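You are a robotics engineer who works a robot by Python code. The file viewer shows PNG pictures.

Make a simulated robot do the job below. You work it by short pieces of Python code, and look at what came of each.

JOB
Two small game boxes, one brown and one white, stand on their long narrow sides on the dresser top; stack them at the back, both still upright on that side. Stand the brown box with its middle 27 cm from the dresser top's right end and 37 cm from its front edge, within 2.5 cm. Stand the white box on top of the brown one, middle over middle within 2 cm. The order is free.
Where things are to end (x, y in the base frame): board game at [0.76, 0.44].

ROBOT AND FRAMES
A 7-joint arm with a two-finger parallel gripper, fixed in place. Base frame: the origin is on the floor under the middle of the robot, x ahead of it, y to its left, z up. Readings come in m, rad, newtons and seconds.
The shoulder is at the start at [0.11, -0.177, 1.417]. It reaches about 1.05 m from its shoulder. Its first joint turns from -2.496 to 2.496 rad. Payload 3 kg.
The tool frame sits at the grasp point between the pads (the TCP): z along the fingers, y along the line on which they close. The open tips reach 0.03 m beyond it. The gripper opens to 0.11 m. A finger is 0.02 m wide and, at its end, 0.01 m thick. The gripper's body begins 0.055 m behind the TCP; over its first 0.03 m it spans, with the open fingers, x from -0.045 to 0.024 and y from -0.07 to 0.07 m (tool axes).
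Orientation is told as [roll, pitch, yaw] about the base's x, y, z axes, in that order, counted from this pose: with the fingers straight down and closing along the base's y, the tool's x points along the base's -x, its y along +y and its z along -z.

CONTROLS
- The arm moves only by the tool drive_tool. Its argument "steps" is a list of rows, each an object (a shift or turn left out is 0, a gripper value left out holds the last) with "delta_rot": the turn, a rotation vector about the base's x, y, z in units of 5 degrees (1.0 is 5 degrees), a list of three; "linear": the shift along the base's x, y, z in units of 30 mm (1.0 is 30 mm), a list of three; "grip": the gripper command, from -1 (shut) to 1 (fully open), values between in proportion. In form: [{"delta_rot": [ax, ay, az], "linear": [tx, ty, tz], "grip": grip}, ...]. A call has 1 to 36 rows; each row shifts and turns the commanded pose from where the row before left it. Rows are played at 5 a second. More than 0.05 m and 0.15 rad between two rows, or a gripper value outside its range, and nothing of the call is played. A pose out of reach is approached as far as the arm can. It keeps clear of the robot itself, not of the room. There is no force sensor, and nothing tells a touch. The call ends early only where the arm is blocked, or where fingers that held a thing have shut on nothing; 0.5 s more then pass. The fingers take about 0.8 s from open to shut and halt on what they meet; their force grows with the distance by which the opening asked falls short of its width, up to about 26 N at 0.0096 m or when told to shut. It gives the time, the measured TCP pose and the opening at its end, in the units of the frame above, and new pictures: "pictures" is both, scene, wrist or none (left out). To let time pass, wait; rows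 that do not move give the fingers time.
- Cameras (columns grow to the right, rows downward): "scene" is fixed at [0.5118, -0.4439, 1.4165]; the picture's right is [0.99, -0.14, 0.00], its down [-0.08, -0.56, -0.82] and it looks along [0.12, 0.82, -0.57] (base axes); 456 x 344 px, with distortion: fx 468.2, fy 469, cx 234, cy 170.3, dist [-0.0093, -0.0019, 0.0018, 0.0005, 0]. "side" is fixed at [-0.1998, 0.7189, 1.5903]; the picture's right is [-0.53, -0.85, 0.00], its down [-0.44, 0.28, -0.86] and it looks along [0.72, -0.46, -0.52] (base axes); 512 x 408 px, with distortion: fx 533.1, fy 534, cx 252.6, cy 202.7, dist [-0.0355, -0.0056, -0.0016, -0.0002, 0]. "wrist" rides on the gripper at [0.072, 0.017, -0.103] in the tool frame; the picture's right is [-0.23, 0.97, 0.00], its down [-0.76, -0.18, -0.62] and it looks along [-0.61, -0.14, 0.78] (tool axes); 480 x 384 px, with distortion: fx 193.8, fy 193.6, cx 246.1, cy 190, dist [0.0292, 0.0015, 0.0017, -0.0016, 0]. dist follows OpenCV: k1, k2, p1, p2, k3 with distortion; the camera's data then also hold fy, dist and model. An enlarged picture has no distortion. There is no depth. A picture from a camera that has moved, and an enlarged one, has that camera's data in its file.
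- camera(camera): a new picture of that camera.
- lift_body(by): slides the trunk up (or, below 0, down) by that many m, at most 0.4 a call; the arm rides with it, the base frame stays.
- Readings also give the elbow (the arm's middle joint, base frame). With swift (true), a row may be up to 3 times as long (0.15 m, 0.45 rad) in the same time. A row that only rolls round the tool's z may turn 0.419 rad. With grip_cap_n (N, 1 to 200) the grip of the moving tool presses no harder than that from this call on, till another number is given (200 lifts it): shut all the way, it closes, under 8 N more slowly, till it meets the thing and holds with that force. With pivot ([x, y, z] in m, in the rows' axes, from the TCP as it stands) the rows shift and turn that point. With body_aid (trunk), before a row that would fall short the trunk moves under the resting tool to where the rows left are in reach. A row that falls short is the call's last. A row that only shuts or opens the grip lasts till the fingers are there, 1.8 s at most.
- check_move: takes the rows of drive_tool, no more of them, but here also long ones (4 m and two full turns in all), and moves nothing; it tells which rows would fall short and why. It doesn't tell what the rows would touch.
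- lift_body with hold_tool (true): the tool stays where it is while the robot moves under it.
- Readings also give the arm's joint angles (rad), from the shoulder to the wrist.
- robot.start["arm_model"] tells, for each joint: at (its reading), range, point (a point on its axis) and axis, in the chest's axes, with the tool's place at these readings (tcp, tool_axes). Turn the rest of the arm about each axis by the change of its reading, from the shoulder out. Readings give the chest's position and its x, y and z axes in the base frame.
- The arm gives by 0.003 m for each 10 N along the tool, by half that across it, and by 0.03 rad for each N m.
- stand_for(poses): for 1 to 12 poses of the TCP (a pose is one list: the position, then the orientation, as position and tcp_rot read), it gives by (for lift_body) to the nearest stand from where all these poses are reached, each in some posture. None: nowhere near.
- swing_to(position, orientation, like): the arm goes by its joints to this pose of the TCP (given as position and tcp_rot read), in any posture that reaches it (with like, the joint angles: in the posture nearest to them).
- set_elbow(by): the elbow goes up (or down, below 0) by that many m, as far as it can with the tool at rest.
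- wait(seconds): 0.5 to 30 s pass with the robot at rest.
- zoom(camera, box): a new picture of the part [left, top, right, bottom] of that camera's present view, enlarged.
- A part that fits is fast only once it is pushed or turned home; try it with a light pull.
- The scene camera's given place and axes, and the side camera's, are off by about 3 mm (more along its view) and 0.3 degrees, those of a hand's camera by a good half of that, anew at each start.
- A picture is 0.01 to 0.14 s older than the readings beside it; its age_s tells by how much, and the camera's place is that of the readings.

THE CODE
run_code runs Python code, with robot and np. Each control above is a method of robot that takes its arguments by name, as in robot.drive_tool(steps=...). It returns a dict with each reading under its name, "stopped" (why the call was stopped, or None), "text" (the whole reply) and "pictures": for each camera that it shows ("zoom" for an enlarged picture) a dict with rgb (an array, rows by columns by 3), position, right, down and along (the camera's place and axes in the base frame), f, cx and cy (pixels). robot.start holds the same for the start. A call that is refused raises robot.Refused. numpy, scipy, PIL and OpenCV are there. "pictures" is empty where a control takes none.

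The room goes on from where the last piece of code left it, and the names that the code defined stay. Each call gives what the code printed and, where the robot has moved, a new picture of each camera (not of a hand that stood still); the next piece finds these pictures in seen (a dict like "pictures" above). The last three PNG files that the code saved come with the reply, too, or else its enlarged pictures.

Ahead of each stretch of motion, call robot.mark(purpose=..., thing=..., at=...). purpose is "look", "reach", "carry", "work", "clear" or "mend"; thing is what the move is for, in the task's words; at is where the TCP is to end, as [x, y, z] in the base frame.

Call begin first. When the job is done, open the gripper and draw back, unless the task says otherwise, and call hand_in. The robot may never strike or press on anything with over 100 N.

Request:
begin()

```text
The code runs in /workdir/runs/start0.
t: 0.0
position: [0.761, 0.0493, 1.1476]
tcp_rot: [0.003, 0.001, 0.001]
gripper_width: 0.11
joint angles: [-0.136, 0.623, -0.133, 0.012, 0.082, -0.635, 0.417]
elbow: [0.556, -0.0359, 1.3723]
trunk travel left (down, up): [-0.724, 0.166]
chest position: [0.0033, -0.0014, 1.3323]
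chest axes: [[1.0, 0.0004, -0.0024], [-0.0004, 1.0, 0.0006], [0.0024, -0.0006, 1.0]]
at 0 s; pictures: scene, wrist, side
```

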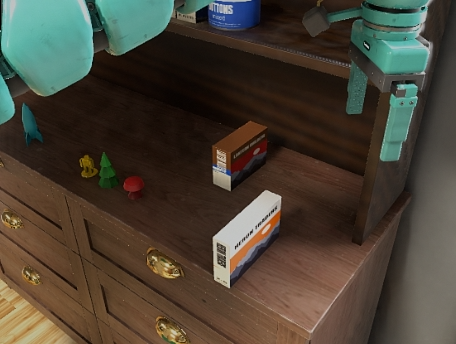

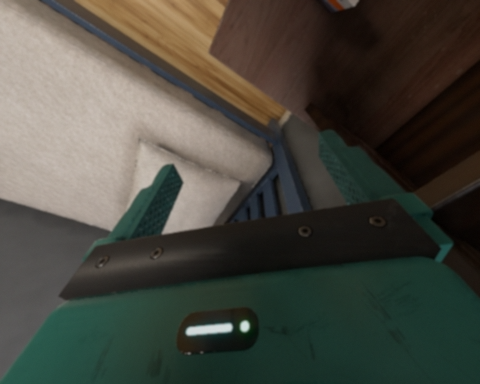

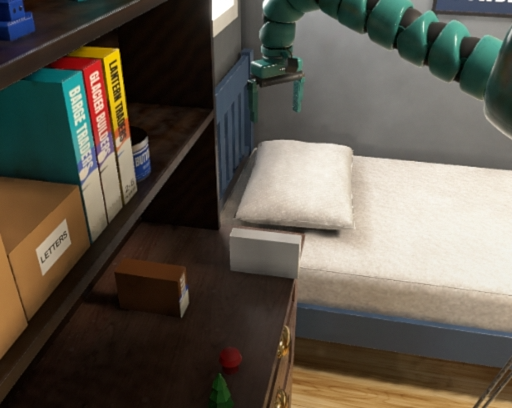

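```python
import pprint
s=robot.start
print(s.keys())
pprint.pprint(s['arm_model'])
for k,v in s['pictures'].items():
    print(k,{a:b for a,b in v.items() if a!='rgb'})
from PIL import Image
for k in ['scene','side','wrist']:
    im=Image.fromarray(s['pictures'][k]['rgb']); im.resize((im.width*2,im.height*2),Image.LANCZOS).save(k+'.png')
```

```text
dict_keys(['stopped', 'text', 't', 'position', 'tcp_rot', 'gripper_width', 'joint angles', 'elbow', 'trunk travel left (down, up)', 'chest position', 'chest axes', 'pictures', 'arm_model'])
{'at': [-0.13544, 0.62273, -0.13317, 0.01204, 0.08168, -0.63478, 0.41731],
 'axis': [[0.0024, -0.0006, -1.0],
          [0.405, -2.9725, 0.0029],
          [0.5855, 0.0779, -1.9108],
          [1.5171, -3.6878, 0.3145],
          [0.8626, 0.383, 0.3304],
          [1.216, -2.7425, 0.0046],
          [0.0033, -0.0002, -1.0]],
 'point': [[0.1066, -0.1763, 0.0855],
           [0.2058, -0.1629, -0.073],
           [0.3274, -0.1376, -0.0347],
           [0.5547, -0.0374, 0.0439],
           [0.6109, -0.0124, 0.0655],
           [0.7543, 0.0511, 0.0135],
           [0.7545, 0.0511, -0.0465]],
 'range': [[-2.46091, 2.46091],
           [-0.41888, 0.64577],
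           [-0.62832, 0.62832],
           [-0.29671, 0.64577],
           [-2.86234, 2.86234],
           [-0.68068, 0.68068],
           [-3.00197, 3.00197]],
 'slides': [False, False, False, False, False, False, False],
 'tcp': [0.755, 0.051, -0.1815],
 'tool_axes': [[-1.0, 0.0, -0.0033],
               [0.0, 1.0, -0.0002],
               [0.0033, -0.0002, -1.0]]}
scene {'position': array([ 0.5118, -0.4439,  1.4165]), 'right': array([ 0.99  , -0.1409,  0.    ]), 'down': array([-0.0798, -0.5608, -0.8241]), 'along': array([ 0.1162,  0.8159, -0.5664]), 'f': 468.2, 'cx': 234.0, 'cy': 170.3, 'fy': 469.0, 'dist': array([-0.0093, -0.0019,  0.0018,  0.0005,  0.    ]), 'model': 'radial', 'age_s': 0.066}
wrist {'position': array([0.6874, 0.0676, 1.2504]), 'right': array([2.258e-01, 9.741e-01, 6.000e-04]), 'down': array([ 0.7629, -0.1772,  0.6218]), 'along': array([ 0.6058, -0.1399, -0.7832]), 'f': 193.8, 'cx': 246.1, 'cy': 190.0, 'fy': 193.6, 'dist': array([ 0.0292,  0.0015,  0.0017, -0.0016,  0.    ]), 'model': 'radial', 'age_s': 0.02}
side {'position': array([-0.1998,  0.7189,  1.5903]), 'right': array([-0.5326, -0.8464,  0.    ]), 'down': array([-0.4385,  0.2759, -0.8553]), 'along': array([ 0.7239, -0.4555, -0.5181]), 'f': 533.1, 'cx': 252.6, 'cy': 202.7, 'fy': 534.0, 'dist': array([-0.0355, -0.0056, -0.0016, -0.0002,  0.    ]), 'model': 'radial', 'age_s': 0.096}
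at 0 s; pictures: scene.png, side.png, wrist.png
```

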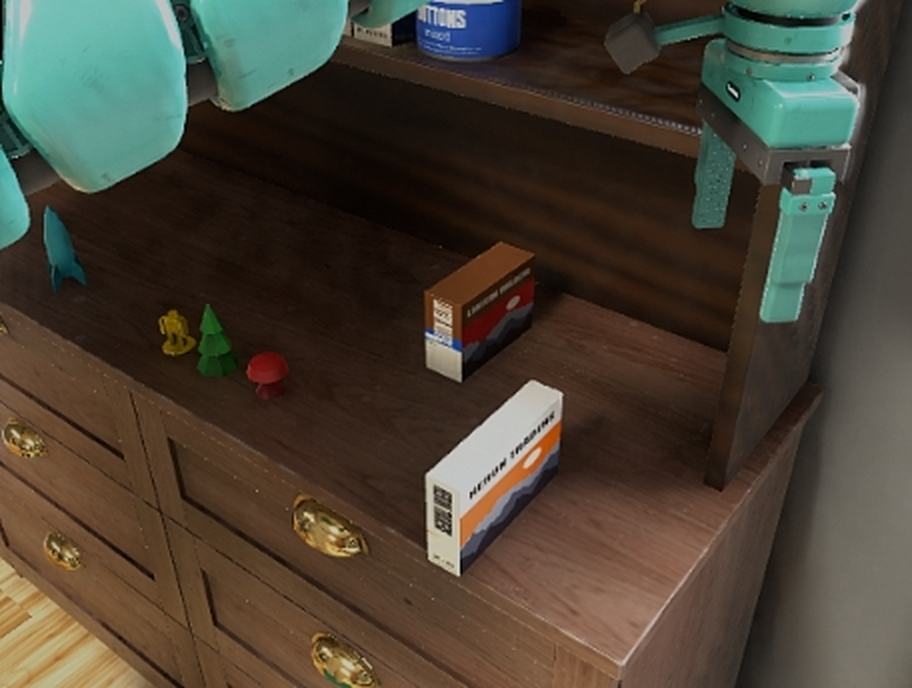

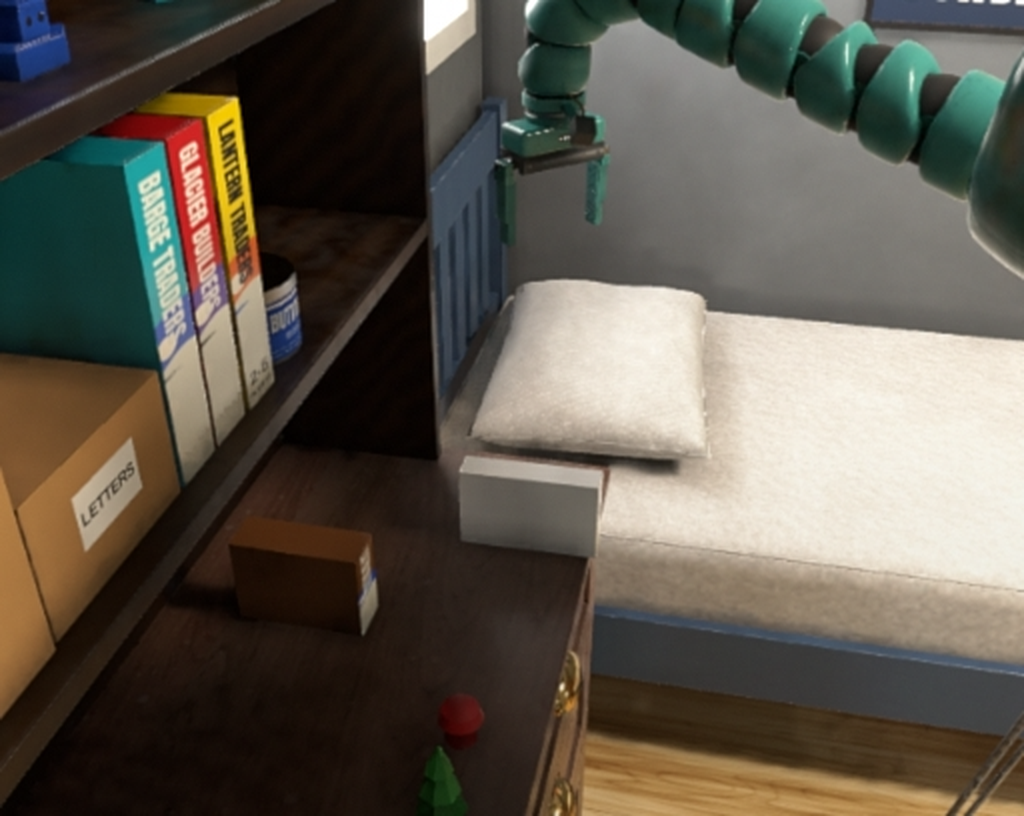

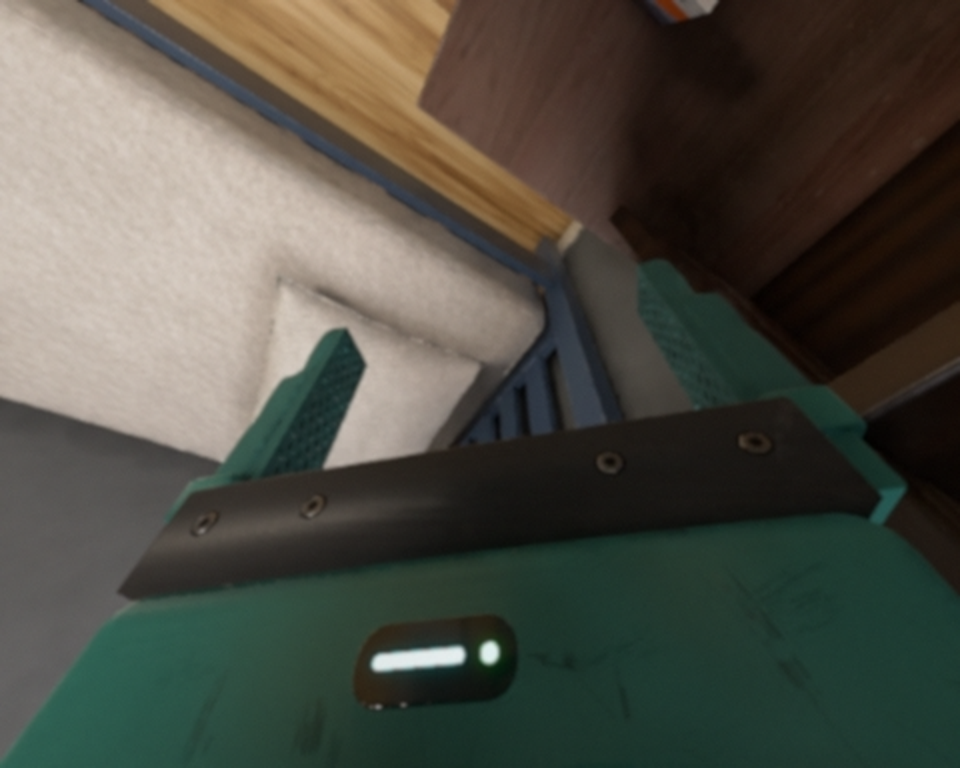

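```python
import cv2
Z={}
def zoom(name,cam,box,gamma=1.0):
    r=robot.zoom(camera=cam,box=box)
    p=r['pictures']['zoom']; Z[name]=p
    rgb=(255*(p['rgb']/255.)**gamma).astype(np.uint8)
    Image.fromarray(rgb).save(name+'.png')
    print(name,p['rgb'].shape,{a:b for a,b in p.items() if a!='rgb'})
    return p
zoom('sc_b','scene',[195,110,285,200],0.7)
zoom('sc_w','scene',[195,185,300,290],0.8)
zoom('si_b','side',[105,240,200,335],0.6)
```

```text
sc_b (347, 456, 3) {'position': array([ 0.5118, -0.4439,  1.4165]), 'right': array([ 0.99  , -0.1409,  0.    ]), 'down': array([-0.0798, -0.5608, -0.8241]), 'along': array([ 0.1162,  0.8159, -0.5664]), 'f': 1806.7, 'cx': 204.7, 'cy': 232.3, 'age_s': 0.066}
sc_w (347, 456, 3) {'position': array([ 0.5118, -0.4439,  1.4165]), 'right': array([ 0.99  , -0.1409,  0.    ]), 'down': array([-0.0798, -0.5608, -0.8241]), 'along': array([ 0.1162,  0.8159, -0.5664]), 'f': 1549.6, 'cx': 183.2, 'cy': -48.6, 'age_s': 0.066}
si_b (410, 512, 3) {'position': array([-0.1998,  0.7189,  1.5903]), 'right': array([-0.5326, -0.8464,  0.    ]), 'down': array([-0.4385,  0.2759, -0.8553]), 'along': array([ 0.7239, -0.4555, -0.5181]), 'f': 2281.4, 'cx': 686.0, 'cy': -159.6, 'age_s': 0.096}
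at 0 s; pictures: sc_b.png, sc_w.png, si_b.png
```

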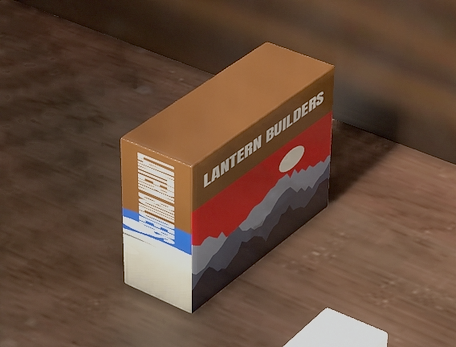

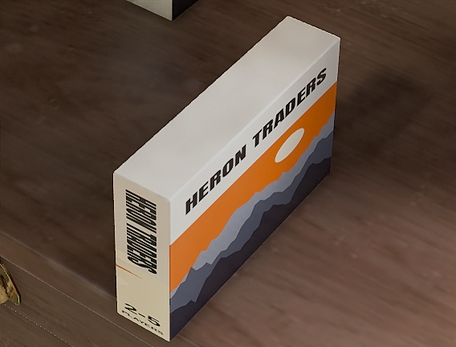

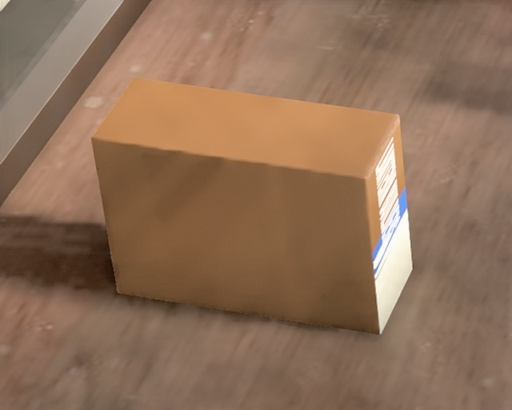

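```python
zoom('si_w','side',[210,205,320,293],0.8)
zoom('sc_r','scene',[270,170,456,344],0.7)
zoom('si_s','side',[90,80,290,240],0.55)
```

```text
si_w (410, 512, 3) {'position': array([-0.1998,  0.7189,  1.5903]), 'right': array([-0.5326, -0.8464,  0.    ]), 'down': array([-0.4385,  0.2759, -0.8553]), 'along': array([ 0.7239, -0.4555, -0.5181]), 'f': 2476.4, 'cx': 198.2, 'cy': -10.7, 'age_s': 0.096}
sc_r (347, 456, 3) {'position': array([ 0.5118, -0.4439,  1.4165]), 'right': array([ 0.99  , -0.1409,  0.    ]), 'down': array([-0.0798, -0.5608, -0.8241]), 'along': array([ 0.1162,  0.8159, -0.5664]), 'f': 933.8, 'cx': -13.3, 'cy': 0.9, 'age_s': 0.066}
si_s (410, 512, 3) {'position': array([-0.1998,  0.7189,  1.5903]), 'right': array([-0.5326, -0.8464,  0.    ]), 'down': array([-0.4385,  0.2759, -0.8553]), 'along': array([ 0.7239, -0.4555, -0.5181]), 'f': 1359.5, 'cx': 416.5, 'cy': 313.7, 'age_s': 0.096}
at 0 s; pictures: si_w.png, sc_r.png, si_s.png
```

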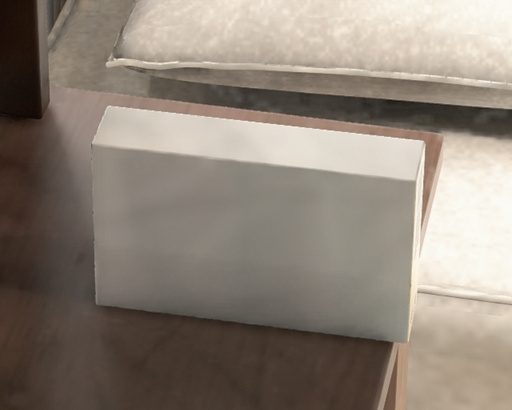

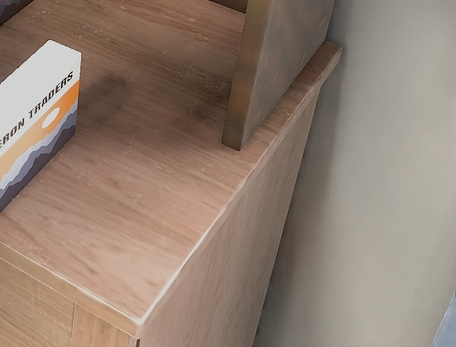

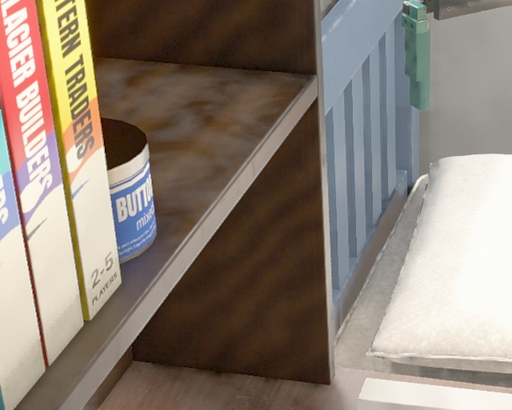

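```python
np.set_printoptions(precision=4,suppress=True)
def ray(p,uv):
    u,v=uv
    if 'dist' in p:
        K=np.array([[p['f'],0,p['cx']],[0,p['fy'],p['cy']],[0,0,1]])
        x,y=cv2.undistortPoints(np.array([[[u,v]]],float),K,np.array(p['dist']))[0,0]
    else:
        x=(u-p['cx'])/p['f'];y=(v-p['cy'])/p['f']
    d=x*np.array(p['right'])+y*np.array(p['down'])+np.array(p['along'])
    return np.array(p['position']),d/np.linalg.norm(d)
def proj(p,X):
    X=np.atleast_2d(X)-p['position']
    c=np.stack([X@p['right'],X@p['down'],X@p['along']],1)
    if 'dist' in p:
        K=np.array([[p['f'],0,p['cx']],[0,p['fy'],p['cy']],[0,0,1]])
        return cv2.projectPoints(c,np.zeros(3),np.zeros(3),K,np.array(p['dist']))[0][:,0]
    return np.stack([c[:,0]/c[:,2]*p['f']+p['cx'],c[:,1]/c[:,2]*p['f']+p['cy']],1)
def tri(*obs):
    A=np.zeros((3,3));b=np.zeros(3);R=[]
    for p,uv in obs:
        o,d=ray(p,uv);M=np.eye(3)-np.outer(d,d);A+=M;b+=M@o;R.append((o,M))
    X=np.linalg.solve(A,b)
    return X,max(np.linalg.norm(M@(X-o)) for o,M in R)
def onz(p,uv,z):
    o,d=ray(p,uv);return o+d*(z-o[2])/d[2]
B_sc={'A':(121,138),'B':(191,168),'C':(334,66),'D':(267,42),'a':(125,283),'b':(192,313),'c':(328,206)}
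B_si={'A':(367,178),'B':(399,115),'C':(135,78),'D':(92,138),'a':(380,334),'b':(412,268),'d':(118,292)}
W_sc={'A':(113,174),'B':(169,201),'C':(340,38),'D':(288,16),'a':(117,312),'b':(169,341),'c':(330,173)}
W_si={'A':(415,181),'B':(424,141),'C':(107,106),'D':(92,144),'a':(407,342),'d':(97,304)}
for n,a,b,pa,pb in [('brown',B_sc,B_si,'sc_b','si_b'),('white',W_sc,W_si,'sc_w','si_w')]:
    for k in a:
        if k in b: print(n,k,*tri((Z[pa],a[k]),(Z[pb],b[k])))
print('dresser corner',tri((Z['sc_r'],(139,321)),(Z['si_w'],(443,133))))
print('post foot',tri((Z['sc_r'],(222,143)),(Z['si_w'],(41,118))))
```

```text
brown A [0.5863 0.4008 0.8982] 0.0009281026427731274
brown B [0.6209 0.3667 0.8977] 0.0016612104600374105
brown C [0.7187 0.4652 0.8976] 0.0013208619902736454
brown D [0.6846 0.4997 0.8974] 0.0011605854171616923
brown a [0.5863 0.4013 0.7996] 0.0012010083840225964
brown b [0.6208 0.3668 0.7999] 0.0011648491152553462
white A [0.5585 0.118  0.8994] 0.0018330273426298137
white B [0.5828 0.0948 0.8998] 0.0016431110010882279
white C [0.6927 0.2097 0.8986] 0.0018922275336854715
white D [0.6682 0.2327 0.8988] 0.0015945889963876604
white a [0.558  0.118  0.8018] 0.0015832734095326882
dresser corner (array([ 0.6947, -0.0076,  0.8018]), np.float64(0.0018082947648149859))
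post foot (array([0.828 , 0.1759, 0.8014]), np.float64(0.0018271170569355286))
at 0 s; pictures: none, as the robot has not moved
```

```python
sc=s['pictures']['scene'];si=s['pictures']['side'];wr=s['pictures']['wrist']
z0=0.801
for uv in [(139,321),(341,47),(0,243),(222,143),(240,151),(325,41)]: print(uv,onz(Z['sc_r'],uv,z0))
zoom('sc_s','scene',[160,0,400,180],0.5)
zoom('sc_l','scene',[0,70,240,250],0.6)
zoom('si_l','side',[0,150,320,408],0.5)
```

```text
(139, 321) [ 0.6933 -0.0084  0.801 ]
(341, 47) [1.0064 0.301  0.801 ]
(0, 243) [0.5983 0.0836 0.801 ]
(222, 143) [0.8263 0.1745 0.801 ]
(240, 151) [0.8394 0.1616 0.801 ]
(325, 41) [0.994  0.3137 0.801 ]
sc_s (347, 456, 3) {'position': array([ 0.5118, -0.4439,  1.4165]), 'right': array([ 0.99  , -0.1409,  0.    ]), 'down': array([-0.0798, -0.5608, -0.8241]), 'along': array([ 0.1162,  0.8159, -0.5664]), 'f': 886.9, 'cx': 140.5, 'cy': 325.9, 'age_s': 0.066}
sc_l (347, 456, 3) {'position': array([ 0.5118, -0.4439,  1.4165]), 'right': array([ 0.99  , -0.1409,  0.    ]), 'down': array([-0.0798, -0.5608, -0.8241]), 'along': array([ 0.1162,  0.8159, -0.5664]), 'f': 885.7, 'cx': 444.6, 'cy': 193.5, 'age_s': 0.066}
si_l (410, 512, 3) {'position': array([-0.1998,  0.7189,  1.5903]), 'right': array([-0.5326, -0.8464,  0.    ]), 'down': array([-0.4385,  0.2759, -0.8553]), 'along': array([ 0.7239, -0.4555, -0.5181]), 'f': 835.4, 'cx': 403.7, 'cy': 82.7, 'age_s': 0.096}
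at 0 s; pictures: sc_s.png, sc_l.png, si_l.png
```

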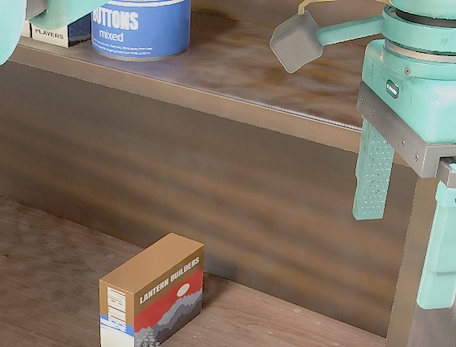

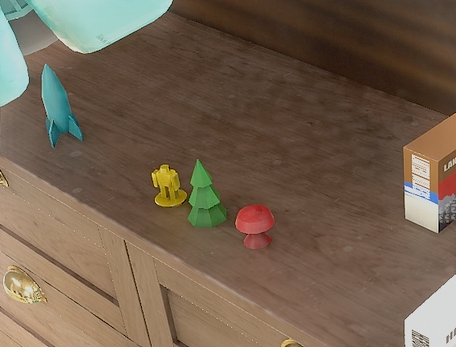

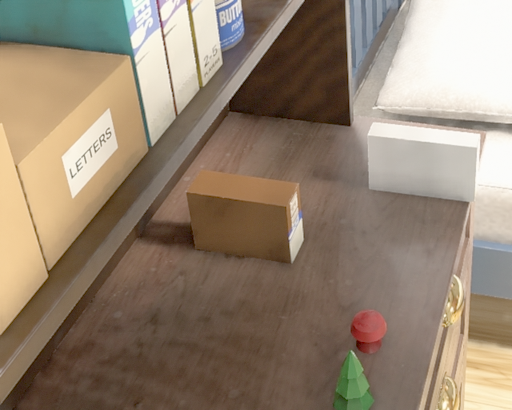

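```python
O=np.array([0.694,-0.008,0.0])
for uv in [(0,157),(125,228),(290,322)]: print('front',onz(Z['sc_l'],uv,z0))
for uv in [(468,202),(433,410)]: print('front si',onz(Z['si_l'],uv,z0))
th=np.radians(44.9)
D=np.array([np.cos(th),np.sin(th),0]);L=np.array([-np.sin(th),np.cos(th),0]);U=np.array([0,0,1.])
def tod(X): X=np.array(X)-O; return np.array([X@D,X@L,X[2]])
def fromd(d,l,z): return O+d*D+l*L+z*U
for uv in [(0,157),(125,228),(290,322)]: print('front',tod(onz(Z['sc_l'],uv,z0)))
for uv in [(468,202),(433,410)]: print('front si',tod(onz(Z['si_l'],uv,z0)))
for uv in [(170,12),(445,115)]: print('back',tod(onz(Z['sc_l'],uv,z0)))
for uv in [(0,196),(140,247),(205,270),(386,337)]: print('back',tod(onz(Z['sc_s'],uv,z0)))
print('back corner',tod(onz(Z['si_s'],(134,361),z0)),tod(onz(Z['si_s'],(331,384),z0)))
print('target',tod([0.76,0.44,0.8]),fromd(.37,.27,.8))
for n,a,b,pa,pb in [('brown',B_sc,B_si,'sc_b','si_b'),('white',W_sc,W_si,'sc_w','si_w')]:
    for k in a:
        if k in b: print(n,k,tod(tri((Z[pa],a[k]),(Z[pb],b[k]))[0]))
def onplane(p,uv,n,c):
    o,d=ray(p,uv); return o+d*(c-(o-O)@n)/(d@n)
print('shelf top corner',tod(onplane(Z['si_s'],(314,75),L,0.036)),'bottom',tod(onplane(Z['si_s'],(317,98),L,0.036)))
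for dd in [0.22,0.23,0.24]:
    print(dd)
    for uv in [(22,44),(360,131),(10,60),(358,153)]: print(' sc shelf',tod(onplane(Z['sc_s'],uv,D,dd)))
    for uv in [(314,75),(60,409),(317,98),(84,409)]: print(' si shelf',tod(onplane(Z['si_s'],uv,D,dd)))
print('mush',tod(tri((Z['sc_l'],(255,215)),(Z['si_l'],(369,323)))[0]),'tree',tod(tri((Z['sc_l'],(198,158)),(Z['si_l'],(352,350)))[0]))
print('shoulder',tod([0.11,-0.177,1.417]),'tcp',tod(s['position']))
```

```text
front [0.0754 0.6078 0.801 ]
front [0.2607 0.425  0.801 ]
front [0.4506 0.2373 0.801 ]
front si [0.5649 0.1256 0.801 ]
front si [0.2937 0.37   0.801 ]
front [-0.0035  0.8728  0.801 ]
front [-0.0013  0.6125  0.801 ]
front [0.0007 0.3455 0.801 ]
front si [0.0029 0.1858 0.801 ]
front si [-0.0167  0.5504  0.801 ]
back [0.4371 1.0792 0.801 ]
back [0.4348 0.4758 0.801 ]
back [0.4321 0.7484 0.801 ]
back [0.4347 0.4773 0.801 ]
back [0.4372 0.3694 0.801 ]
back [0.4375 0.1086 0.801 ]
back corner [0.4415 0.037  0.801 ] [0.2261 0.0321 0.801 ]
target [0.363  0.2707 0.8   ] [0.7655 0.4444 0.8   ]
brown A [0.2122 0.3656 0.8982]
brown B [0.2127 0.317  0.8977]
brown C [0.3515 0.3178 0.8976]
brown D [0.3517 0.3662 0.8974]
brown a [0.2126 0.3659 0.7996]
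brown b [0.2127 0.3172 0.7999]
white A [-0.007   0.1849  0.8994]
white B [-0.0062  0.1513  0.8998]
white C [0.1527 0.1551 0.8986]
white D [0.1516 0.1887 0.8988]
white a [-0.0074  0.1853  0.8018]
shelf top corner [0.2294 0.036  1.1393] bottom [0.2275 0.036  1.1174]
0.22
 sc shelf [0.22   0.4669 1.1394]
 sc shelf [0.22   0.0902 1.1374]
 sc shelf [0.22   0.4862 1.1192]
 sc shelf [0.22   0.0891 1.1184]
 si shelf [0.22   0.0659 1.1515]
 si shelf [0.22   0.5726 1.1423]
 si shelf [0.22   0.0598 1.1275]
 si shelf [0.22  0.546 1.124]
0.23
 sc shelf [0.23   0.4768 1.1352]
 sc shelf [0.23   0.0943 1.1331]
 sc shelf [0.23   0.4964 1.1146]
 sc shelf [0.23   0.0932 1.1139]
 si shelf [0.23   0.0341 1.1386]
 si shelf [0.23   0.5557 1.1291]
 si shelf [0.23   0.0279 1.1139]
 si shelf [0.23   0.5284 1.1103]
0.24
 sc shelf [0.24   0.4866 1.131 ]
 sc shelf [0.24   0.0984 1.1289]
 sc shelf [0.24   0.5065 1.1101]
 sc shelf [0.24   0.0973 1.1094]
 si shelf [0.24   0.0023 1.1256]
 si shelf [0.24   0.5389 1.1159]
 si shelf [ 0.24   -0.0041  1.1003]
 si shelf [0.24   0.5107 1.0966]
mush [0.077  0.4735 0.8344] tree [0.0733 0.555  0.8805]
shoulder [-0.533   0.2925  1.417 ] tcp [ 0.0879 -0.0067  1.1476]
at 0 s; pictures: none, as the robot has not moved
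```

```python
from scipy.spatial.transform import Rotation as Rot
R0=np.diag([-1.,1,-1])
def Rtool(rpy): return Rot.from_euler('xyz',rpy).as_matrix()@R0
def rpy(t,yaw=44.9): return [0,-np.radians(90-t),np.radians(yaw)]
for t in [15,20,25,30,35]:
    P=[(0.15,0.341,0.90),(0.247,0.341,0.865),(0.325,0.27,0.865),(0.18,0.27,0.93),(-0.06,0.168,0.92),(0.03,0.168,0.865),(0.05,0.2,0.98),(0.31,0.27,0.98),(0.31,0.27,0.963)]
    r=robot.stand_for(poses=[list(map(float,fromd(*p)))+list(map(float,rpy(t))) for p in P])
    print(t,r['text'])
zoom('sc_g','scene',[290,0,456,170],0.8)
zoom('si_g','side',[220,0,370,130],0.7)
zoom('si_a','side',[220,0,512,230],0.7)
```

```text
15 by: -0.5
20 by: -0.5
25 by: None
30 by: -0.4
35 by: -0.4
sc_g (347, 456, 3) {'position': array([ 0.5118, -0.4439,  1.4165]), 'right': array([ 0.99  , -0.1409,  0.    ]), 'down': array([-0.0798, -0.5608, -0.8241]), 'along': array([ 0.1162,  0.8159, -0.5664]), 'f': 951.1, 'cx': -22.0, 'cy': 347.4, 'age_s': 0.066}
si_g (410, 512, 3) {'position': array([-0.1998,  0.7189,  1.5903]), 'right': array([-0.5326, -0.8464,  0.    ]), 'down': array([-0.4385,  0.2759, -0.8553]), 'along': array([ 0.7239, -0.4555, -0.5181]), 'f': 1669.2, 'cx': 122.1, 'cy': 636.9, 'age_s': 0.096}
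si_a (410, 512, 3) {'position': array([-0.1998,  0.7189,  1.5903]), 'right': array([-0.5326, -0.8464,  0.    ]), 'down': array([-0.4385,  0.2759, -0.8553]), 'along': array([ 0.7239, -0.4555, -0.5181]), 'f': 923.0, 'cx': 56.5, 'cy': 358.1, 'age_s': 0.096}
at 0 s; pictures: scene, wrist, side, sc_g.png, si_g.png, si_a.png
```

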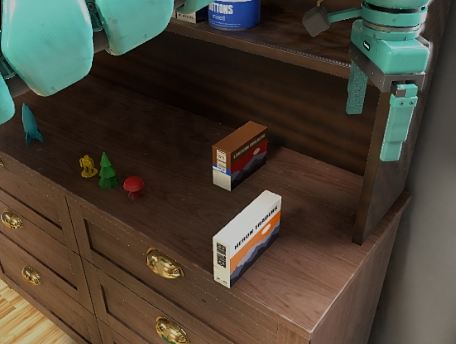

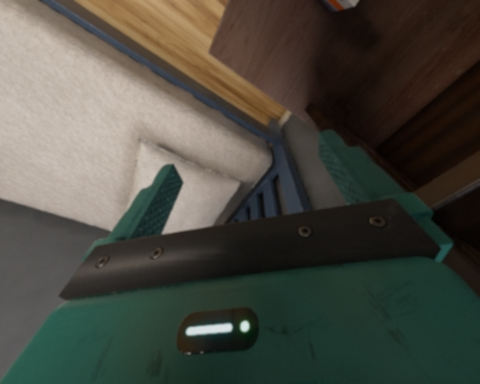

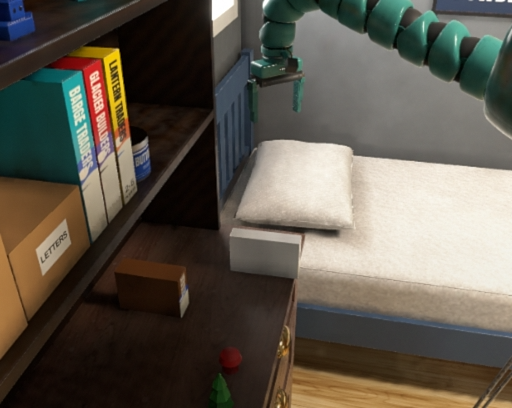

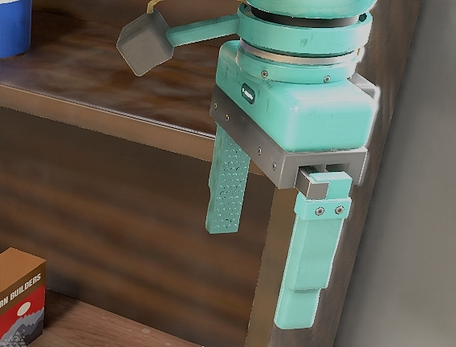

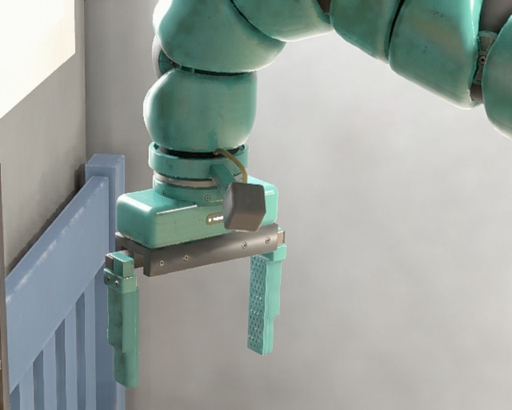

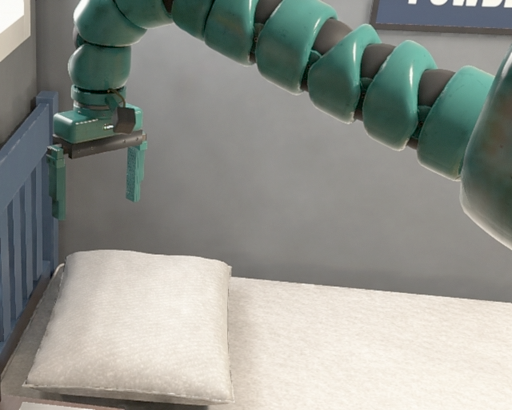

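```python
am=s['arm_model']; lim=np.array(am['range']); q0=np.array(am['at'])
ex,ey,ez=np.eye(3)
chain=[(0,-ez,0.085)]+[(1,-ey,0.065)]*3+[(2,-ex,0.065)]*2+[(3,-ey,0.065)]*4+[(4,-ez,0.06)]+[(5,-ey,0.065),(5,-ey,0.065),(5,-ey,0.06),(6,-ez,0.135)]
SH=np.array([0.11,-0.177,1.417]); Roff=np.eye(3)
def rv(a,q): return cv2.Rodrigues(a*float(q))[0]
def fk(q,dz=0):
    p=SH+[0,0,dz];R=np.eye(3);pts=[p]
    for j,a,l in chain:
        R=R@rv(a,q[j]);p=p-R[:,2]*l;pts.append(p)
    return p,R@Roff,np.array(pts)
p,R,pts=fk(q0);print(p,s['position'],pts[9],s['elbow']);print(R)
Roff=np.round(R.T@Rtool(s['tcp_rot']),4);print(Roff)
```

```text
[0.7572 0.0504 1.1489] [0.761, 0.0493, 1.1476] [ 0.557  -0.0383  1.3743] [0.556, -0.0359, 1.3723]
[[ 1.     -0.0002 -0.001 ]
 [ 0.0002  1.     -0.0004]
 [ 0.001   0.0004  1.    ]]
[[-1.     -0.0008 -0.002 ]
 [-0.0008  1.      0.0026]
 [ 0.002   0.0026 -1.    ]]
at 0 s; pictures: none, as the robot has not moved
```

```python
from scipy.optimize import least_squares
Roff=R0.copy()
mid=lim.mean(1);half=(lim[:,1]-lim[:,0])/2
def ik(P,R,dz,qi,w=0.003,wi=0.0):
    def f(q):
        p,Rq,_=fk(q,dz)
        return np.r_[p-P,0.3*cv2.Rodrigues(Rq@R.T)[0][:,0],w*((q-mid)/half)**3,wi*(q-qi)*[1,3,2,4,1,3,1]]
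    r=least_squares(f,np.clip(qi,lim[:,0]+1e-4,lim[:,1]-1e-4),bounds=(lim[:,0],lim[:,1]),max_nfev=60)
    return r.x,np.linalg.norm(r.fun[:6])
P=[(0.247,0.341,0.865),(0.325,0.27,0.865),(-0.06,0.168,0.92),(0.03,0.168,0.865),(0.05,0.2,0.98),(0.31,0.27,0.98)]
for t in [25,30]:
  for dz in [-0.25,-0.3,-0.35,-0.4,-0.5]:
    print('t',t,'dz',dz)
    for p_ in P:
        q,e=ik(fromd(*p_),Rtool(rpy(t)),dz,np.array([-0.75,0.5,0,0.1,0,-0.4,0]))
        print('   ',p_,np.round(q,2),round(e,4),np.round(tod(fk(q,dz)[2][9]),2))
```

```text
t 25 dz -0.25
    (0.247, 0.341, 0.865) [-0.64  0.29 -0.24  0.35 -0.36 -0.38 -0.04] 0.0 [-0.15  0.35  0.85]
    (0.325, 0.27, 0.865) [-0.74  0.38 -0.    0.21  0.04 -0.29 -0.04] 0.0 [-0.09  0.28  0.9 ]
    (-0.06, 0.168, 0.92) [-0.14  0.21  0.51  0.65  1.41 -0.44  0.49] 0.0488 [-0.39  0.02  0.91]
    (0.03, 0.168, 0.865) [-0.4   0.14  0.38  0.61  0.86 -0.47  0.37] 0.0001 [-0.33  0.09  0.82]
    (0.05, 0.2, 0.98) [-0.5   0.26  0.44  0.61  1.04 -0.55  0.54] 0.0001 [-0.27  0.09  0.93]
    (0.31, 0.27, 0.98) [-0.53  0.43 -0.17  0.25 -0.12 -0.38 -0.  ] 0.0 [-0.09  0.27  0.96]
t 25 dz -0.3
    (0.247, 0.341, 0.865) [-0.62  0.31 -0.26  0.36 -0.39 -0.41 -0.04] 0.0 [-0.14  0.35  0.83]
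    (0.325, 0.27, 0.865) [-0.68  0.4  -0.05  0.22 -0.01 -0.32 -0.03] 0.0 [-0.09  0.27  0.88]
    (-0.06, 0.168, 0.92) [-0.13  0.28  0.5   0.65  1.53 -0.49  0.59] 0.0423 [-0.37  0.01  0.91]
    (0.03, 0.168, 0.865) [-0.38  0.19  0.41  0.62  0.98 -0.5   0.45] 0.0001 [-0.32  0.08  0.82]
    (0.05, 0.2, 0.98) [-0.52  0.31  0.45  0.59  1.13 -0.57  0.56] 0.0001 [-0.26  0.08  0.92]
    (0.31, 0.27, 0.98) [-0.61  0.46 -0.11  0.24 -0.06 -0.41 -0.  ] 0.0 [-0.08  0.27  0.95]
t 25 dz -0.35
    (0.247, 0.341, 0.865) [-0.6   0.34 -0.28  0.35 -0.41 -0.45 -0.04] 0.0 [-0.13  0.35  0.82]
    (0.325, 0.27, 0.865) [-0.67  0.43 -0.06  0.22 -0.02 -0.35 -0.02] 0.0 [-0.08  0.27  0.86]
    (-0.06, 0.168, 0.92) [-0.13  0.34  0.47  0.65  1.59 -0.53  0.68] 0.0284 [-0.36  0.01  0.91]
    (0.03, 0.168, 0.865) [-0.37  0.24  0.43  0.62  1.1  -0.53  0.51] 0.0001 [-0.3   0.06  0.81]
    (0.05, 0.2, 0.98) [-0.57  0.36  0.47  0.57  1.19 -0.6   0.54] 0.0001 [-0.25  0.09  0.91]
    (0.31, 0.27, 0.98) [-0.72  0.5  -0.02  0.23  0.02 -0.42 -0.02] 0.0 [-0.08  0.27  0.94]
t 25 dz -0.4
    (0.247, 0.341, 0.865) [-0.57  0.38 -0.3   0.35 -0.41 -0.47 -0.01] 0.0 [-0.12  0.34  0.81]
    (0.325, 0.27, 0.865) [-0.72  0.47 -0.02  0.22  0.02 -0.38 -0.02] 0.0 [-0.07  0.27  0.85]
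    (-0.06, 0.168, 0.92) [-0.12  0.39  0.44  0.65  1.62 -0.57  0.77] 0.0087 [-0.36  0.01  0.9 ]
    (0.03, 0.168, 0.865) [-0.39  0.29  0.44  0.6   1.2  -0.55  0.54] 0.0001 [-0.29  0.06  0.81]
    (0.05, 0.2, 0.98) [-0.63  0.41  0.47  0.54  1.2  -0.64  0.49] 0.0001 [-0.24  0.1   0.9 ]
    (0.31, 0.27, 0.98) [-0.74  0.55 -0.    0.19  0.03 -0.43 -0.02] 0.0 [-0.07  0.27  0.94]
t 25 dz -0.5
    (0.247, 0.341, 0.865) [-0.53  0.47 -0.29  0.31 -0.33 -0.51  0.07] 0.0 [-0.11  0.33  0.8 ]
    (0.325, 0.27, 0.865) [-0.74  0.55 -0.    0.16  0.04 -0.39 -0.03] 0.0 [-0.07  0.28  0.84]
    (-0.06, 0.168, 0.92) [-0.27  0.48  0.46  0.58  1.69 -0.63  0.73] 0.0001 [-0.33  0.02  0.87]
    (0.03, 0.168, 0.865) [-0.49  0.39  0.46  0.55  1.3  -0.61  0.51] 0.0 [-0.26  0.06  0.79]
    (0.05, 0.2, 0.98) [-1.03  0.5   0.63  0.44  1.09 -0.68  0.2 ] 0.0023 [-0.22  0.16  0.87]
    (0.31, 0.27, 0.98) [-0.75  0.65  0.    0.11  0.04 -0.41 -0.03] 0.011 [-0.09  0.28  0.94]
t 30 dz -0.25
    (0.247, 0.341, 0.865) [-0.6   0.3  -0.26  0.34 -0.39 -0.41 -0.03] 0.0 [-0.14  0.35  0.87]
    (0.325, 0.27, 0.865) [-0.67  0.41 -0.06  0.19 -0.02 -0.32 -0.02] 0.0 [-0.09  0.27  0.92]
    (-0.06, 0.168, 0.92) [-0.17  0.24  0.55  0.65  1.52 -0.47  0.56] 0.0406 [-0.38  0.02  0.94]
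    (0.03, 0.168, 0.865) [-0.41  0.16  0.41  0.61  0.95 -0.5   0.4 ] 0.0001 [-0.32  0.09  0.84]
    (0.05, 0.2, 0.98) [-0.53  0.28  0.46  0.59  1.12 -0.58  0.54] 0.0001 [-0.27  0.09  0.95]
    (0.31, 0.27, 0.98) [-0.56  0.45 -0.15  0.23 -0.09 -0.41  0.01] 0.0 [-0.08  0.27  0.99]
t 30 dz -0.3
    (0.247, 0.341, 0.865) [-0.59  0.33 -0.28  0.34 -0.41 -0.45 -0.03] 0.0 [-0.13  0.35  0.85]
    (0.325, 0.27, 0.865) [-0.68  0.43 -0.05  0.2  -0.01 -0.35 -0.02] 0.0 [-0.08  0.27  0.9 ]
    (-0.06, 0.168, 0.92) [-0.15  0.3   0.51  0.65  1.6  -0.52  0.64] 0.0312 [-0.37  0.01  0.93]
    (0.03, 0.168, 0.865) [-0.4   0.21  0.43  0.61  1.07 -0.53  0.47] 0.0001 [-0.31  0.07  0.84]
    (0.05, 0.2, 0.98) [-0.57  0.33  0.47  0.57  1.2  -0.6   0.54] 0.0001 [-0.25  0.09  0.94]
    (0.31, 0.27, 0.98) [-0.69  0.48 -0.04  0.22  0.   -0.43 -0.01] 0.0 [-0.07  0.27  0.97]
t 30 dz -0.35
    (0.247, 0.341, 0.865) [-0.56  0.37 -0.3   0.34 -0.41 -0.48 -0.01] 0.0 [-0.12  0.34  0.84]
    (0.325, 0.27, 0.865) [-0.71  0.46 -0.03  0.2   0.01 -0.38 -0.02] 0.0 [-0.07  0.27  0.89]
    (-0.06, 0.168, 0.92) [-0.14  0.35  0.46  0.65  1.64 -0.57  0.73] 0.0152 [-0.36  0.01  0.92]
    (0.03, 0.168, 0.865) [-0.41  0.26  0.45  0.6   1.18 -0.56  0.51] 0.0001 [-0.29  0.06  0.83]
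    (0.05, 0.2, 0.98) [-0.62  0.38  0.48  0.55  1.23 -0.64  0.51] 0.0001 [-0.24  0.09  0.93]
    (0.31, 0.27, 0.98) [-0.74  0.53 -0.01  0.2   0.03 -0.44 -0.02] 0.0 [-0.07  0.27  0.97]
t 30 dz -0.4
    (0.247, 0.341, 0.865) [-0.54  0.41 -0.31  0.32 -0.4  -0.5   0.02] 0.0 [-0.11  0.34  0.83]
    (0.325, 0.27, 0.865) [-0.73  0.49 -0.01  0.19  0.03 -0.4  -0.03] 0.0 [-0.07  0.27  0.88]
    (-0.06, 0.168, 0.92) [-0.16  0.4   0.46  0.64  1.69 -0.59  0.78] 0.0001 [-0.35  0.01  0.91]
    (0.03, 0.168, 0.865) [-0.43  0.31  0.46  0.59  1.27 -0.58  0.53] 0.0001 [-0.28  0.06  0.83]
    (0.05, 0.2, 0.98) [-0.69  0.42  0.48  0.52  1.21 -0.67  0.45] 0.0001 [-0.23  0.11  0.91]
    (0.31, 0.27, 0.98) [-0.74  0.58 -0.    0.15  0.03 -0.43 -0.03] 0.0001 [-0.07  0.28  0.97]
t 30 dz -0.5
    (0.247, 0.341, 0.865) [-0.51  0.5  -0.28  0.28 -0.28 -0.53  0.11] 0.0 [-0.1   0.32  0.82]
    (0.325, 0.27, 0.865) [-0.75  0.59 -0.    0.11  0.03 -0.39 -0.03] 0.0001 [-0.07  0.28  0.88]
    (-0.06, 0.168, 0.92) [-0.35  0.49  0.48  0.56  1.7  -0.68  0.69] 0.0001 [-0.32  0.03  0.88]
    (0.03, 0.168, 0.865) [-0.55  0.41  0.48  0.53  1.33 -0.65  0.48] 0.0001 [-0.26  0.07  0.81]
    (0.05, 0.2, 0.98) [ 0.42  0.59 -0.63  0.36  0.08 -0.68  0.23] 0.0117 [-0.23  0.15  0.91]
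    (0.31, 0.27, 0.98) [-0.75  0.65  0.    0.12  0.03 -0.44 -0.03] 0.0257 [-0.09  0.28  0.94]
at 0 s; pictures: none, as the robot has not moved
```

```python
from scipy.interpolate import CubicSpline, PchipInterpolator
from scipy.spatial.transform import Slerp
state=dict(s)
def upd(r):
    global state
    state=r
    print('stopped:',r['stopped'],'| t',r['t'],'| d,l,z',tod(r['position']),'| rpy deg',np.round(np.degrees(r['tcp_rot']),2),'| w',r['gripper_width'])
    print('q',r['joint angles'],'elbow',np.round(tod(r['elbow']),3),'chest',r['chest position'])
    return r
def gcmd(w): return float(np.clip(2*w/0.11-1,-1,1))
def prof(n,acc=0.3,dec=0.35):
    t=np.linspace(0,1,2001)
    v=np.minimum(1,np.minimum(t/acc,(1-t)/dec)); v=np.sin(v*np.pi/2)
    c=np.cumsum(v);c-=c[0];c/=c[-1]
    return np.interp(np.linspace(0,1,n+1),t,c)
def rounded(W,rad):
    W=[np.array(w,float) for w in W];out=[W[0]]
    for i in range(1,len(W)-1):
        a,b,c=W[i-1],W[i],W[i+1];ri=rad[i-1] if hasattr(rad,'__len__') else rad
        la,lc=np.linalg.norm(a-b),np.linalg.norm(c-b)
        ra=min(ri,la*(0.5 if i>1 else 0.9));rc=min(ri,lc*(0.5 if i<len(W)-2 else 0.9))
        p0=b+(a-b)/la*ra;p2=b+(c-b)/lc*rc
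        for u in np.linspace(0,1,25): out.append((1-u)**2*p0+2*u*(1-u)*b+u*u*p2)
    out.append(W[-1]);return np.array(out)
def plan(W,Rend,n,rad=0.04,grip=None,rspan=(0,1),acc=0.3,dec=0.35,start=None):
    p0,Rs=(np.array(state['position']),Rtool(state['tcp_rot'])) if start is None else start
    C=rounded([p0]+[fromd(*w) for w in W],rad)
    sl=np.r_[0,np.cumsum(np.linalg.norm(np.diff(C,axis=0),axis=1))]
    u=prof(n,acc,dec)
    Pp=np.stack([np.interp(u*sl[-1],sl,C[:,k]) for k in range(3)],1)
    if Rend is None: Rend=Rs
    w=Rot.from_matrix(Rend@Rs.T).as_rotvec()
    ur=np.clip((u-rspan[0])/(rspan[1]-rspan[0]),0,1)
    rows=[];poses=[]
    for i in range(n):
        row={'linear':[float(x) for x in (Pp[i+1]-Pp[i])/0.03],'delta_rot':[float(x) for x in w*(ur[i+1]-ur[i])/np.radians(5)]}
        if grip is not None: row['grip']=float(grip(u[i+1]) if callable(grip) else grip)
        rows.append(row);poses.append((Pp[i+1],Rot.from_rotvec(w*ur[i+1]).as_matrix()@Rs))
    print('max step',np.linalg.norm(np.diff(Pp,axis=0),axis=1).max().round(4),'max turn',(np.linalg.norm(w)*np.diff(ur).max()).round(3))
    return rows,poses
Rb=Rtool(rpy(30,45.1))
rows,poses=plan([(0.15,0.3415,1.21)],Rb,14,grip=1)
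print(robot.check_move(steps=rows)['text'])
q=q0.copy()
for P_,R_ in poses:
    q,e=ik(P_,R_,0,q,wi=0.005);pts=fk(q,0)[2]
    print(np.round(tod(P_),3),np.round(q,2),round(e,4),'max d of arm',max(tod(x)[0] for x in pts[:-1]).round(3))
def margin(P,R,dz,seeds):
    from scipy.optimize import minimize
    best=None
    for qi in seeds:
        q,e=ik(P,R,dz,np.array(qi))
        def eq(x):
            p,Rq,_=fk(x[:7],dz);return np.r_[p-P,0.3*cv2.Rodrigues(Rq@R.T)[0][:,0]]
        r=minimize(lambda x:-x[7],np.r_[q,0],constraints=[{'type':'eq','fun':eq},{'type':'ineq','fun':lambda x:np.r_[x[:7]-lim[:,0]-x[7],lim[:,1]-x[:7]-x[7]]}],method='SLSQP')
        if r.success and (best is None or r.x[7]>best[7]): best=r.x
    return best
for dz in [-0.28,-0.32,-0.36,-0.4]:
    for p_ in [(0.027,0.169,0.866),(0.03,0.169,0.94),(0.08,0.18,0.985)]:
        print(dz,p_,margin(fromd(*p_),Rtool(rpy(30,46.2)),dz,[[-0.4,0.26,0.45,0.6,1.18,-0.56,0.5]]))
```

```text
max step 0.0336 max turn 0.12
every row is in reach
[ 0.089 -0.001  1.149] [-0.09  0.62 -0.17  0.02  0.1  -0.63  0.43] 0.0001 max d of arm 0.087
[0.092 0.017 1.152] [ 0.09  0.61 -0.3   0.05  0.15 -0.64  0.5 ] 0.0002 max d of arm 0.083
[0.097 0.043 1.156] [ 0.24  0.6  -0.42  0.08  0.15 -0.63  0.55] 0.0001 max d of arm 0.077
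[0.102 0.074 1.162] [ 0.36  0.58 -0.53  0.12  0.09 -0.62  0.58] 0.0002 max d of arm 0.071
[0.108 0.107 1.168] [ 0.44  0.55 -0.62  0.14 -0.01 -0.61  0.58] 0.0002 max d of arm 0.064
[0.114 0.139 1.174] [ 0.22  0.42 -0.63  0.26 -0.52 -0.68  0.31] 0.0008 max d of arm 0.058
[0.12  0.172 1.18 ] [ 0.01  0.37 -0.61  0.33 -0.76 -0.67  0.1 ] 0.0002 max d of arm 0.051
[0.126 0.204 1.185] [-0.19  0.35 -0.56  0.39 -0.84 -0.66 -0.04] 0.0001 max d of arm 0.046
[0.131 0.237 1.191] [-0.34  0.33 -0.52  0.42 -0.86 -0.64 -0.14] 0.0001 max d of arm 0.041
[0.137 0.269 1.197] [-0.46  0.31 -0.49  0.45 -0.85 -0.61 -0.21] 0.0001 max d of arm 0.037
[0.142 0.298 1.202] [-0.55  0.3  -0.47  0.46 -0.81 -0.58 -0.26] 0.0 max d of arm 0.035
[0.146 0.321 1.206] [-0.61  0.29 -0.45  0.47 -0.78 -0.56 -0.29] 0.0 max d of arm 0.034
[0.149 0.336 1.209] [-0.65  0.28 -0.43  0.48 -0.74 -0.55 -0.31] 0.0 max d of arm 0.033
[0.15  0.342 1.21 ] [-0.67  0.28 -0.42  0.48 -0.73 -0.54 -0.31] 0.0 max d of arm 0.033
-0.28 (0.027, 0.169, 0.866) None
-0.28 (0.03, 0.169, 0.94) None
-0.28 (0.08, 0.18, 0.985) None
-0.32 (0.027, 0.169, 0.866) None
-0.32 (0.03, 0.169, 0.94) None
-0.32 (0.08, 0.18, 0.985) None
-0.36 (0.027, 0.169, 0.866) None
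-0.36 (0.03, 0.169, 0.94) None
-0.36 (0.08, 0.18, 0.985) None
-0.4 (0.027, 0.169, 0.866) None
-0.4 (0.03, 0.169, 0.94) None
-0.4 (0.08, 0.18, 0.985) None
at 0 s; pictures: scene, wrist, side
```

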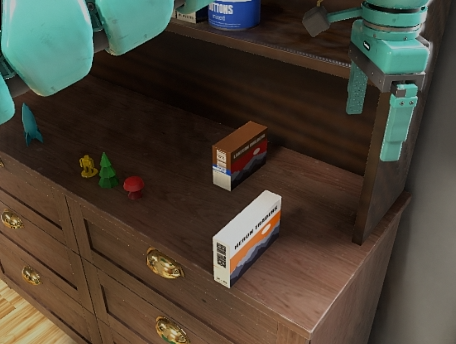

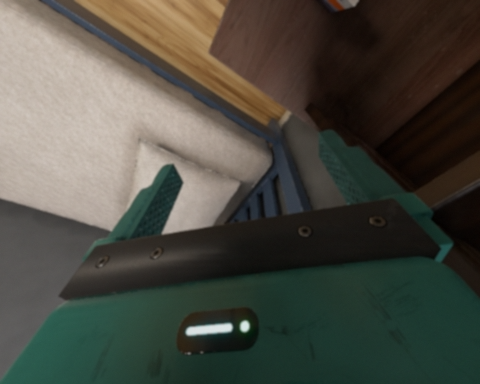

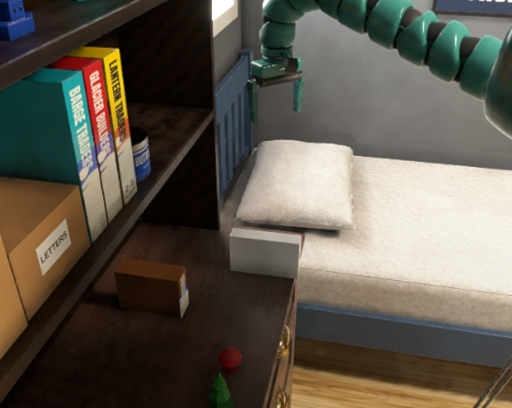

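```python
from scipy.optimize import minimize
def rerr(A): return 0.5*np.array([A[2,1]-A[1,2],A[0,2]-A[2,0],A[1,0]-A[0,1]])
def margin(P,R,dz,seeds):
    best=None
    for qi in seeds:
        q,e=ik(P,R,dz,np.array(qi))
        def eq(x):
            p,Rq,_=fk(x[:7],dz);return np.r_[p-P,0.3*rerr(Rq@R.T)]
        r=minimize(lambda x:-x[7],np.r_[q,0],constraints=[{'type':'eq','fun':eq},{'type':'ineq','fun':lambda x:np.r_[x[:7]-lim[:,0]-x[7],lim[:,1]-x[:7]-x[7]]}],method='SLSQP')
        if r.success and (best is None or r.x[7]>best[7]): best=r.x
    return best
for dz in [-0.28,-0.32,-0.36,-0.4]:
    for p_ in [(0.027,0.169,0.866),(0.03,0.169,0.94),(0.08,0.18,0.985)]:
        print(dz,p_,margin(fromd(*p_),Rtool(rpy(30,46.2)),dz,[[-0.4,0.26,0.45,0.6,1.18,-0.56,0.5]]), margin(fromd(*p_),Rtool(rpy(30,46.2)),dz,[[-0.4,0.26,-0.45,0.6,-1.0,-0.56,-0.3]]))
```

```text
-0.28 (0.027, 0.169, 0.866) [-0.4339  0.1969  0.5853  0.6028  1.2331 -0.4474  0.5345  0.043 ] [-0.4759  0.2006 -0.6201  0.6376 -0.8621 -0.6037 -1.0497  0.0082]
-0.28 (0.03, 0.169, 0.94) [-0.4491  0.2705  0.5734  0.5909  1.3537 -0.5033  0.5404  0.0549] [-0.4651  0.276  -0.6092  0.6267 -1.0003 -0.6503 -0.9929  0.0191]
-0.28 (0.08, 0.18, 0.985) [-0.6441  0.3132  0.51    0.5267  1.1649 -0.5623  0.3953  0.1183] [-0.3272  0.3051 -0.5908  0.5451 -0.835  -0.6431 -0.7253  0.0375]
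-0.32 (0.027, 0.169, 0.866) [-0.4306  0.2372  0.5835  0.6009  1.3128 -0.4754  0.5481  0.0448] [-0.4814  0.2433 -0.6194  0.6368 -0.9609 -0.6284 -1.0357  0.0089]
-0.32 (0.03, 0.169, 0.94) [-0.4686  0.3097  0.5609  0.5783  1.3952 -0.5369  0.5315  0.0674] [-0.4338  0.315  -0.6181  0.6128 -1.0634 -0.6704 -0.9568  0.0102]
-0.32 (0.08, 0.18, 0.985) [-0.6944  0.3503  0.5324  0.5079  1.203  -0.5848  0.3722  0.0959] [-0.2684  0.3408 -0.6091  0.5258 -0.8484 -0.6614 -0.6616  0.0192]
-0.36 (0.027, 0.169, 0.866) [-0.4406  0.277   0.5754  0.5928  1.3746 -0.5063  0.5493  0.053 ] [-0.4703  0.2837 -0.6117  0.6292 -1.0277 -0.6547 -1.0028  0.0166]
-0.36 (0.03, 0.169, 0.94) [-0.4986  0.3484  0.5438  0.5612  1.4111 -0.5735  0.5116  0.0845] [-0.3776  0.3511 -0.6359  0.5923 -1.0997 -0.6883 -0.9003 -0.0076]
-0.36 (0.08, 0.18, 0.985) [-0.7666  0.3879  0.5567  0.4834  1.2122 -0.6091  0.3255  0.0716] [-0.1832  0.3767 -0.6265  0.5002 -0.813  -0.6789 -0.5662  0.0018]
-0.4 (0.027, 0.169, 0.866) [-0.4624  0.3161  0.5618  0.5792  1.4134 -0.5404  0.5386  0.0665] [-0.4352  0.3224 -0.6219  0.614  -1.0887 -0.6742 -0.9644  0.0065]
-0.4 (0.03, 0.169, 0.94) [-0.556   0.3863  0.5511  0.5377  1.4274 -0.6035  0.4782  0.0772] [-0.2956  0.3842 -0.6552  0.5663 -1.0885 -0.7076 -0.8129 -0.0269]
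-0.4 (0.08, 0.18, 0.985) [-0.8675  0.4277  0.5835  0.4533  1.1781 -0.6359  0.2481  0.0448] [-0.0638  0.4153 -0.6413  0.4677 -0.7061 -0.6936 -0.4266 -0.0129]
at 0 s; pictures: none, as the robot has not moved
```

```python
robot.mark(purpose='reach',thing='brown game box',at=[float(x) for x in fromd(0.245,0.3415,0.866)])
rows,poses=plan([(0.15,0.3415,1.22)],Rb,14,grip=lambda u:gcmd(0.11-0.02*u))
r=upd(robot.drive_tool(steps=rows))
print(r['text'])
pts=fk(np.array(r['joint angles']),-0.33)[2]
print(np.round([tod(x) for x in pts],3))
```

```text
max step 0.0338 max turn 0.12
stopped: None | t 4.5 | d,l,z [0.1485 0.3433 1.2189] | rpy deg [  0.29 -59.82  44.63] | w 0.0899
q [-0.6, 0.286, -0.518, 0.464, -0.857, -0.527, -0.34] elbow [-0.197  0.418  1.187] chest [0.002, 0.0007, 1.3319]
t: 4.5
position: [0.5569, 0.34, 1.2189]
tcp_rot: [0.005, -1.044, 0.779]
gripper_width: 0.0899
joint angles: [-0.6, 0.286, -0.518, 0.464, -0.857, -0.527, -0.34]
elbow: [0.2597, 0.1487, 1.1867]
joints allow a turn about the tool's z of: [3.316, -3.491]
trunk travel left (down, up): [-0.724, 0.166]
chest position: [0.002, 0.0007, 1.3319]
chest axes: [[1.0, 0.0, -0.0011], [0.0, 1.0, -0.0001], [0.0011, 0.0001, 1.0]]
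[[-0.533  0.293  1.087]
 [-0.533  0.293  1.002]
 [-0.515  0.289  0.94 ]
 [-0.48   0.283  0.885]
 [-0.432  0.274  0.842]
 [-0.384  0.298  0.806]
 [-0.349  0.348  0.784]
 [-0.299  0.39   0.787]
 [-0.245  0.414  0.813]
 [-0.198  0.415  0.857]
 [-0.167  0.393  0.911]
 [-0.139  0.373  0.96 ]
 [-0.085  0.355  0.99 ]
 [-0.021  0.344  0.988]
 [ 0.031  0.344  0.958]
 [ 0.148  0.344  0.89 ]]
at 5 s; pictures: scene, wrist, side
```

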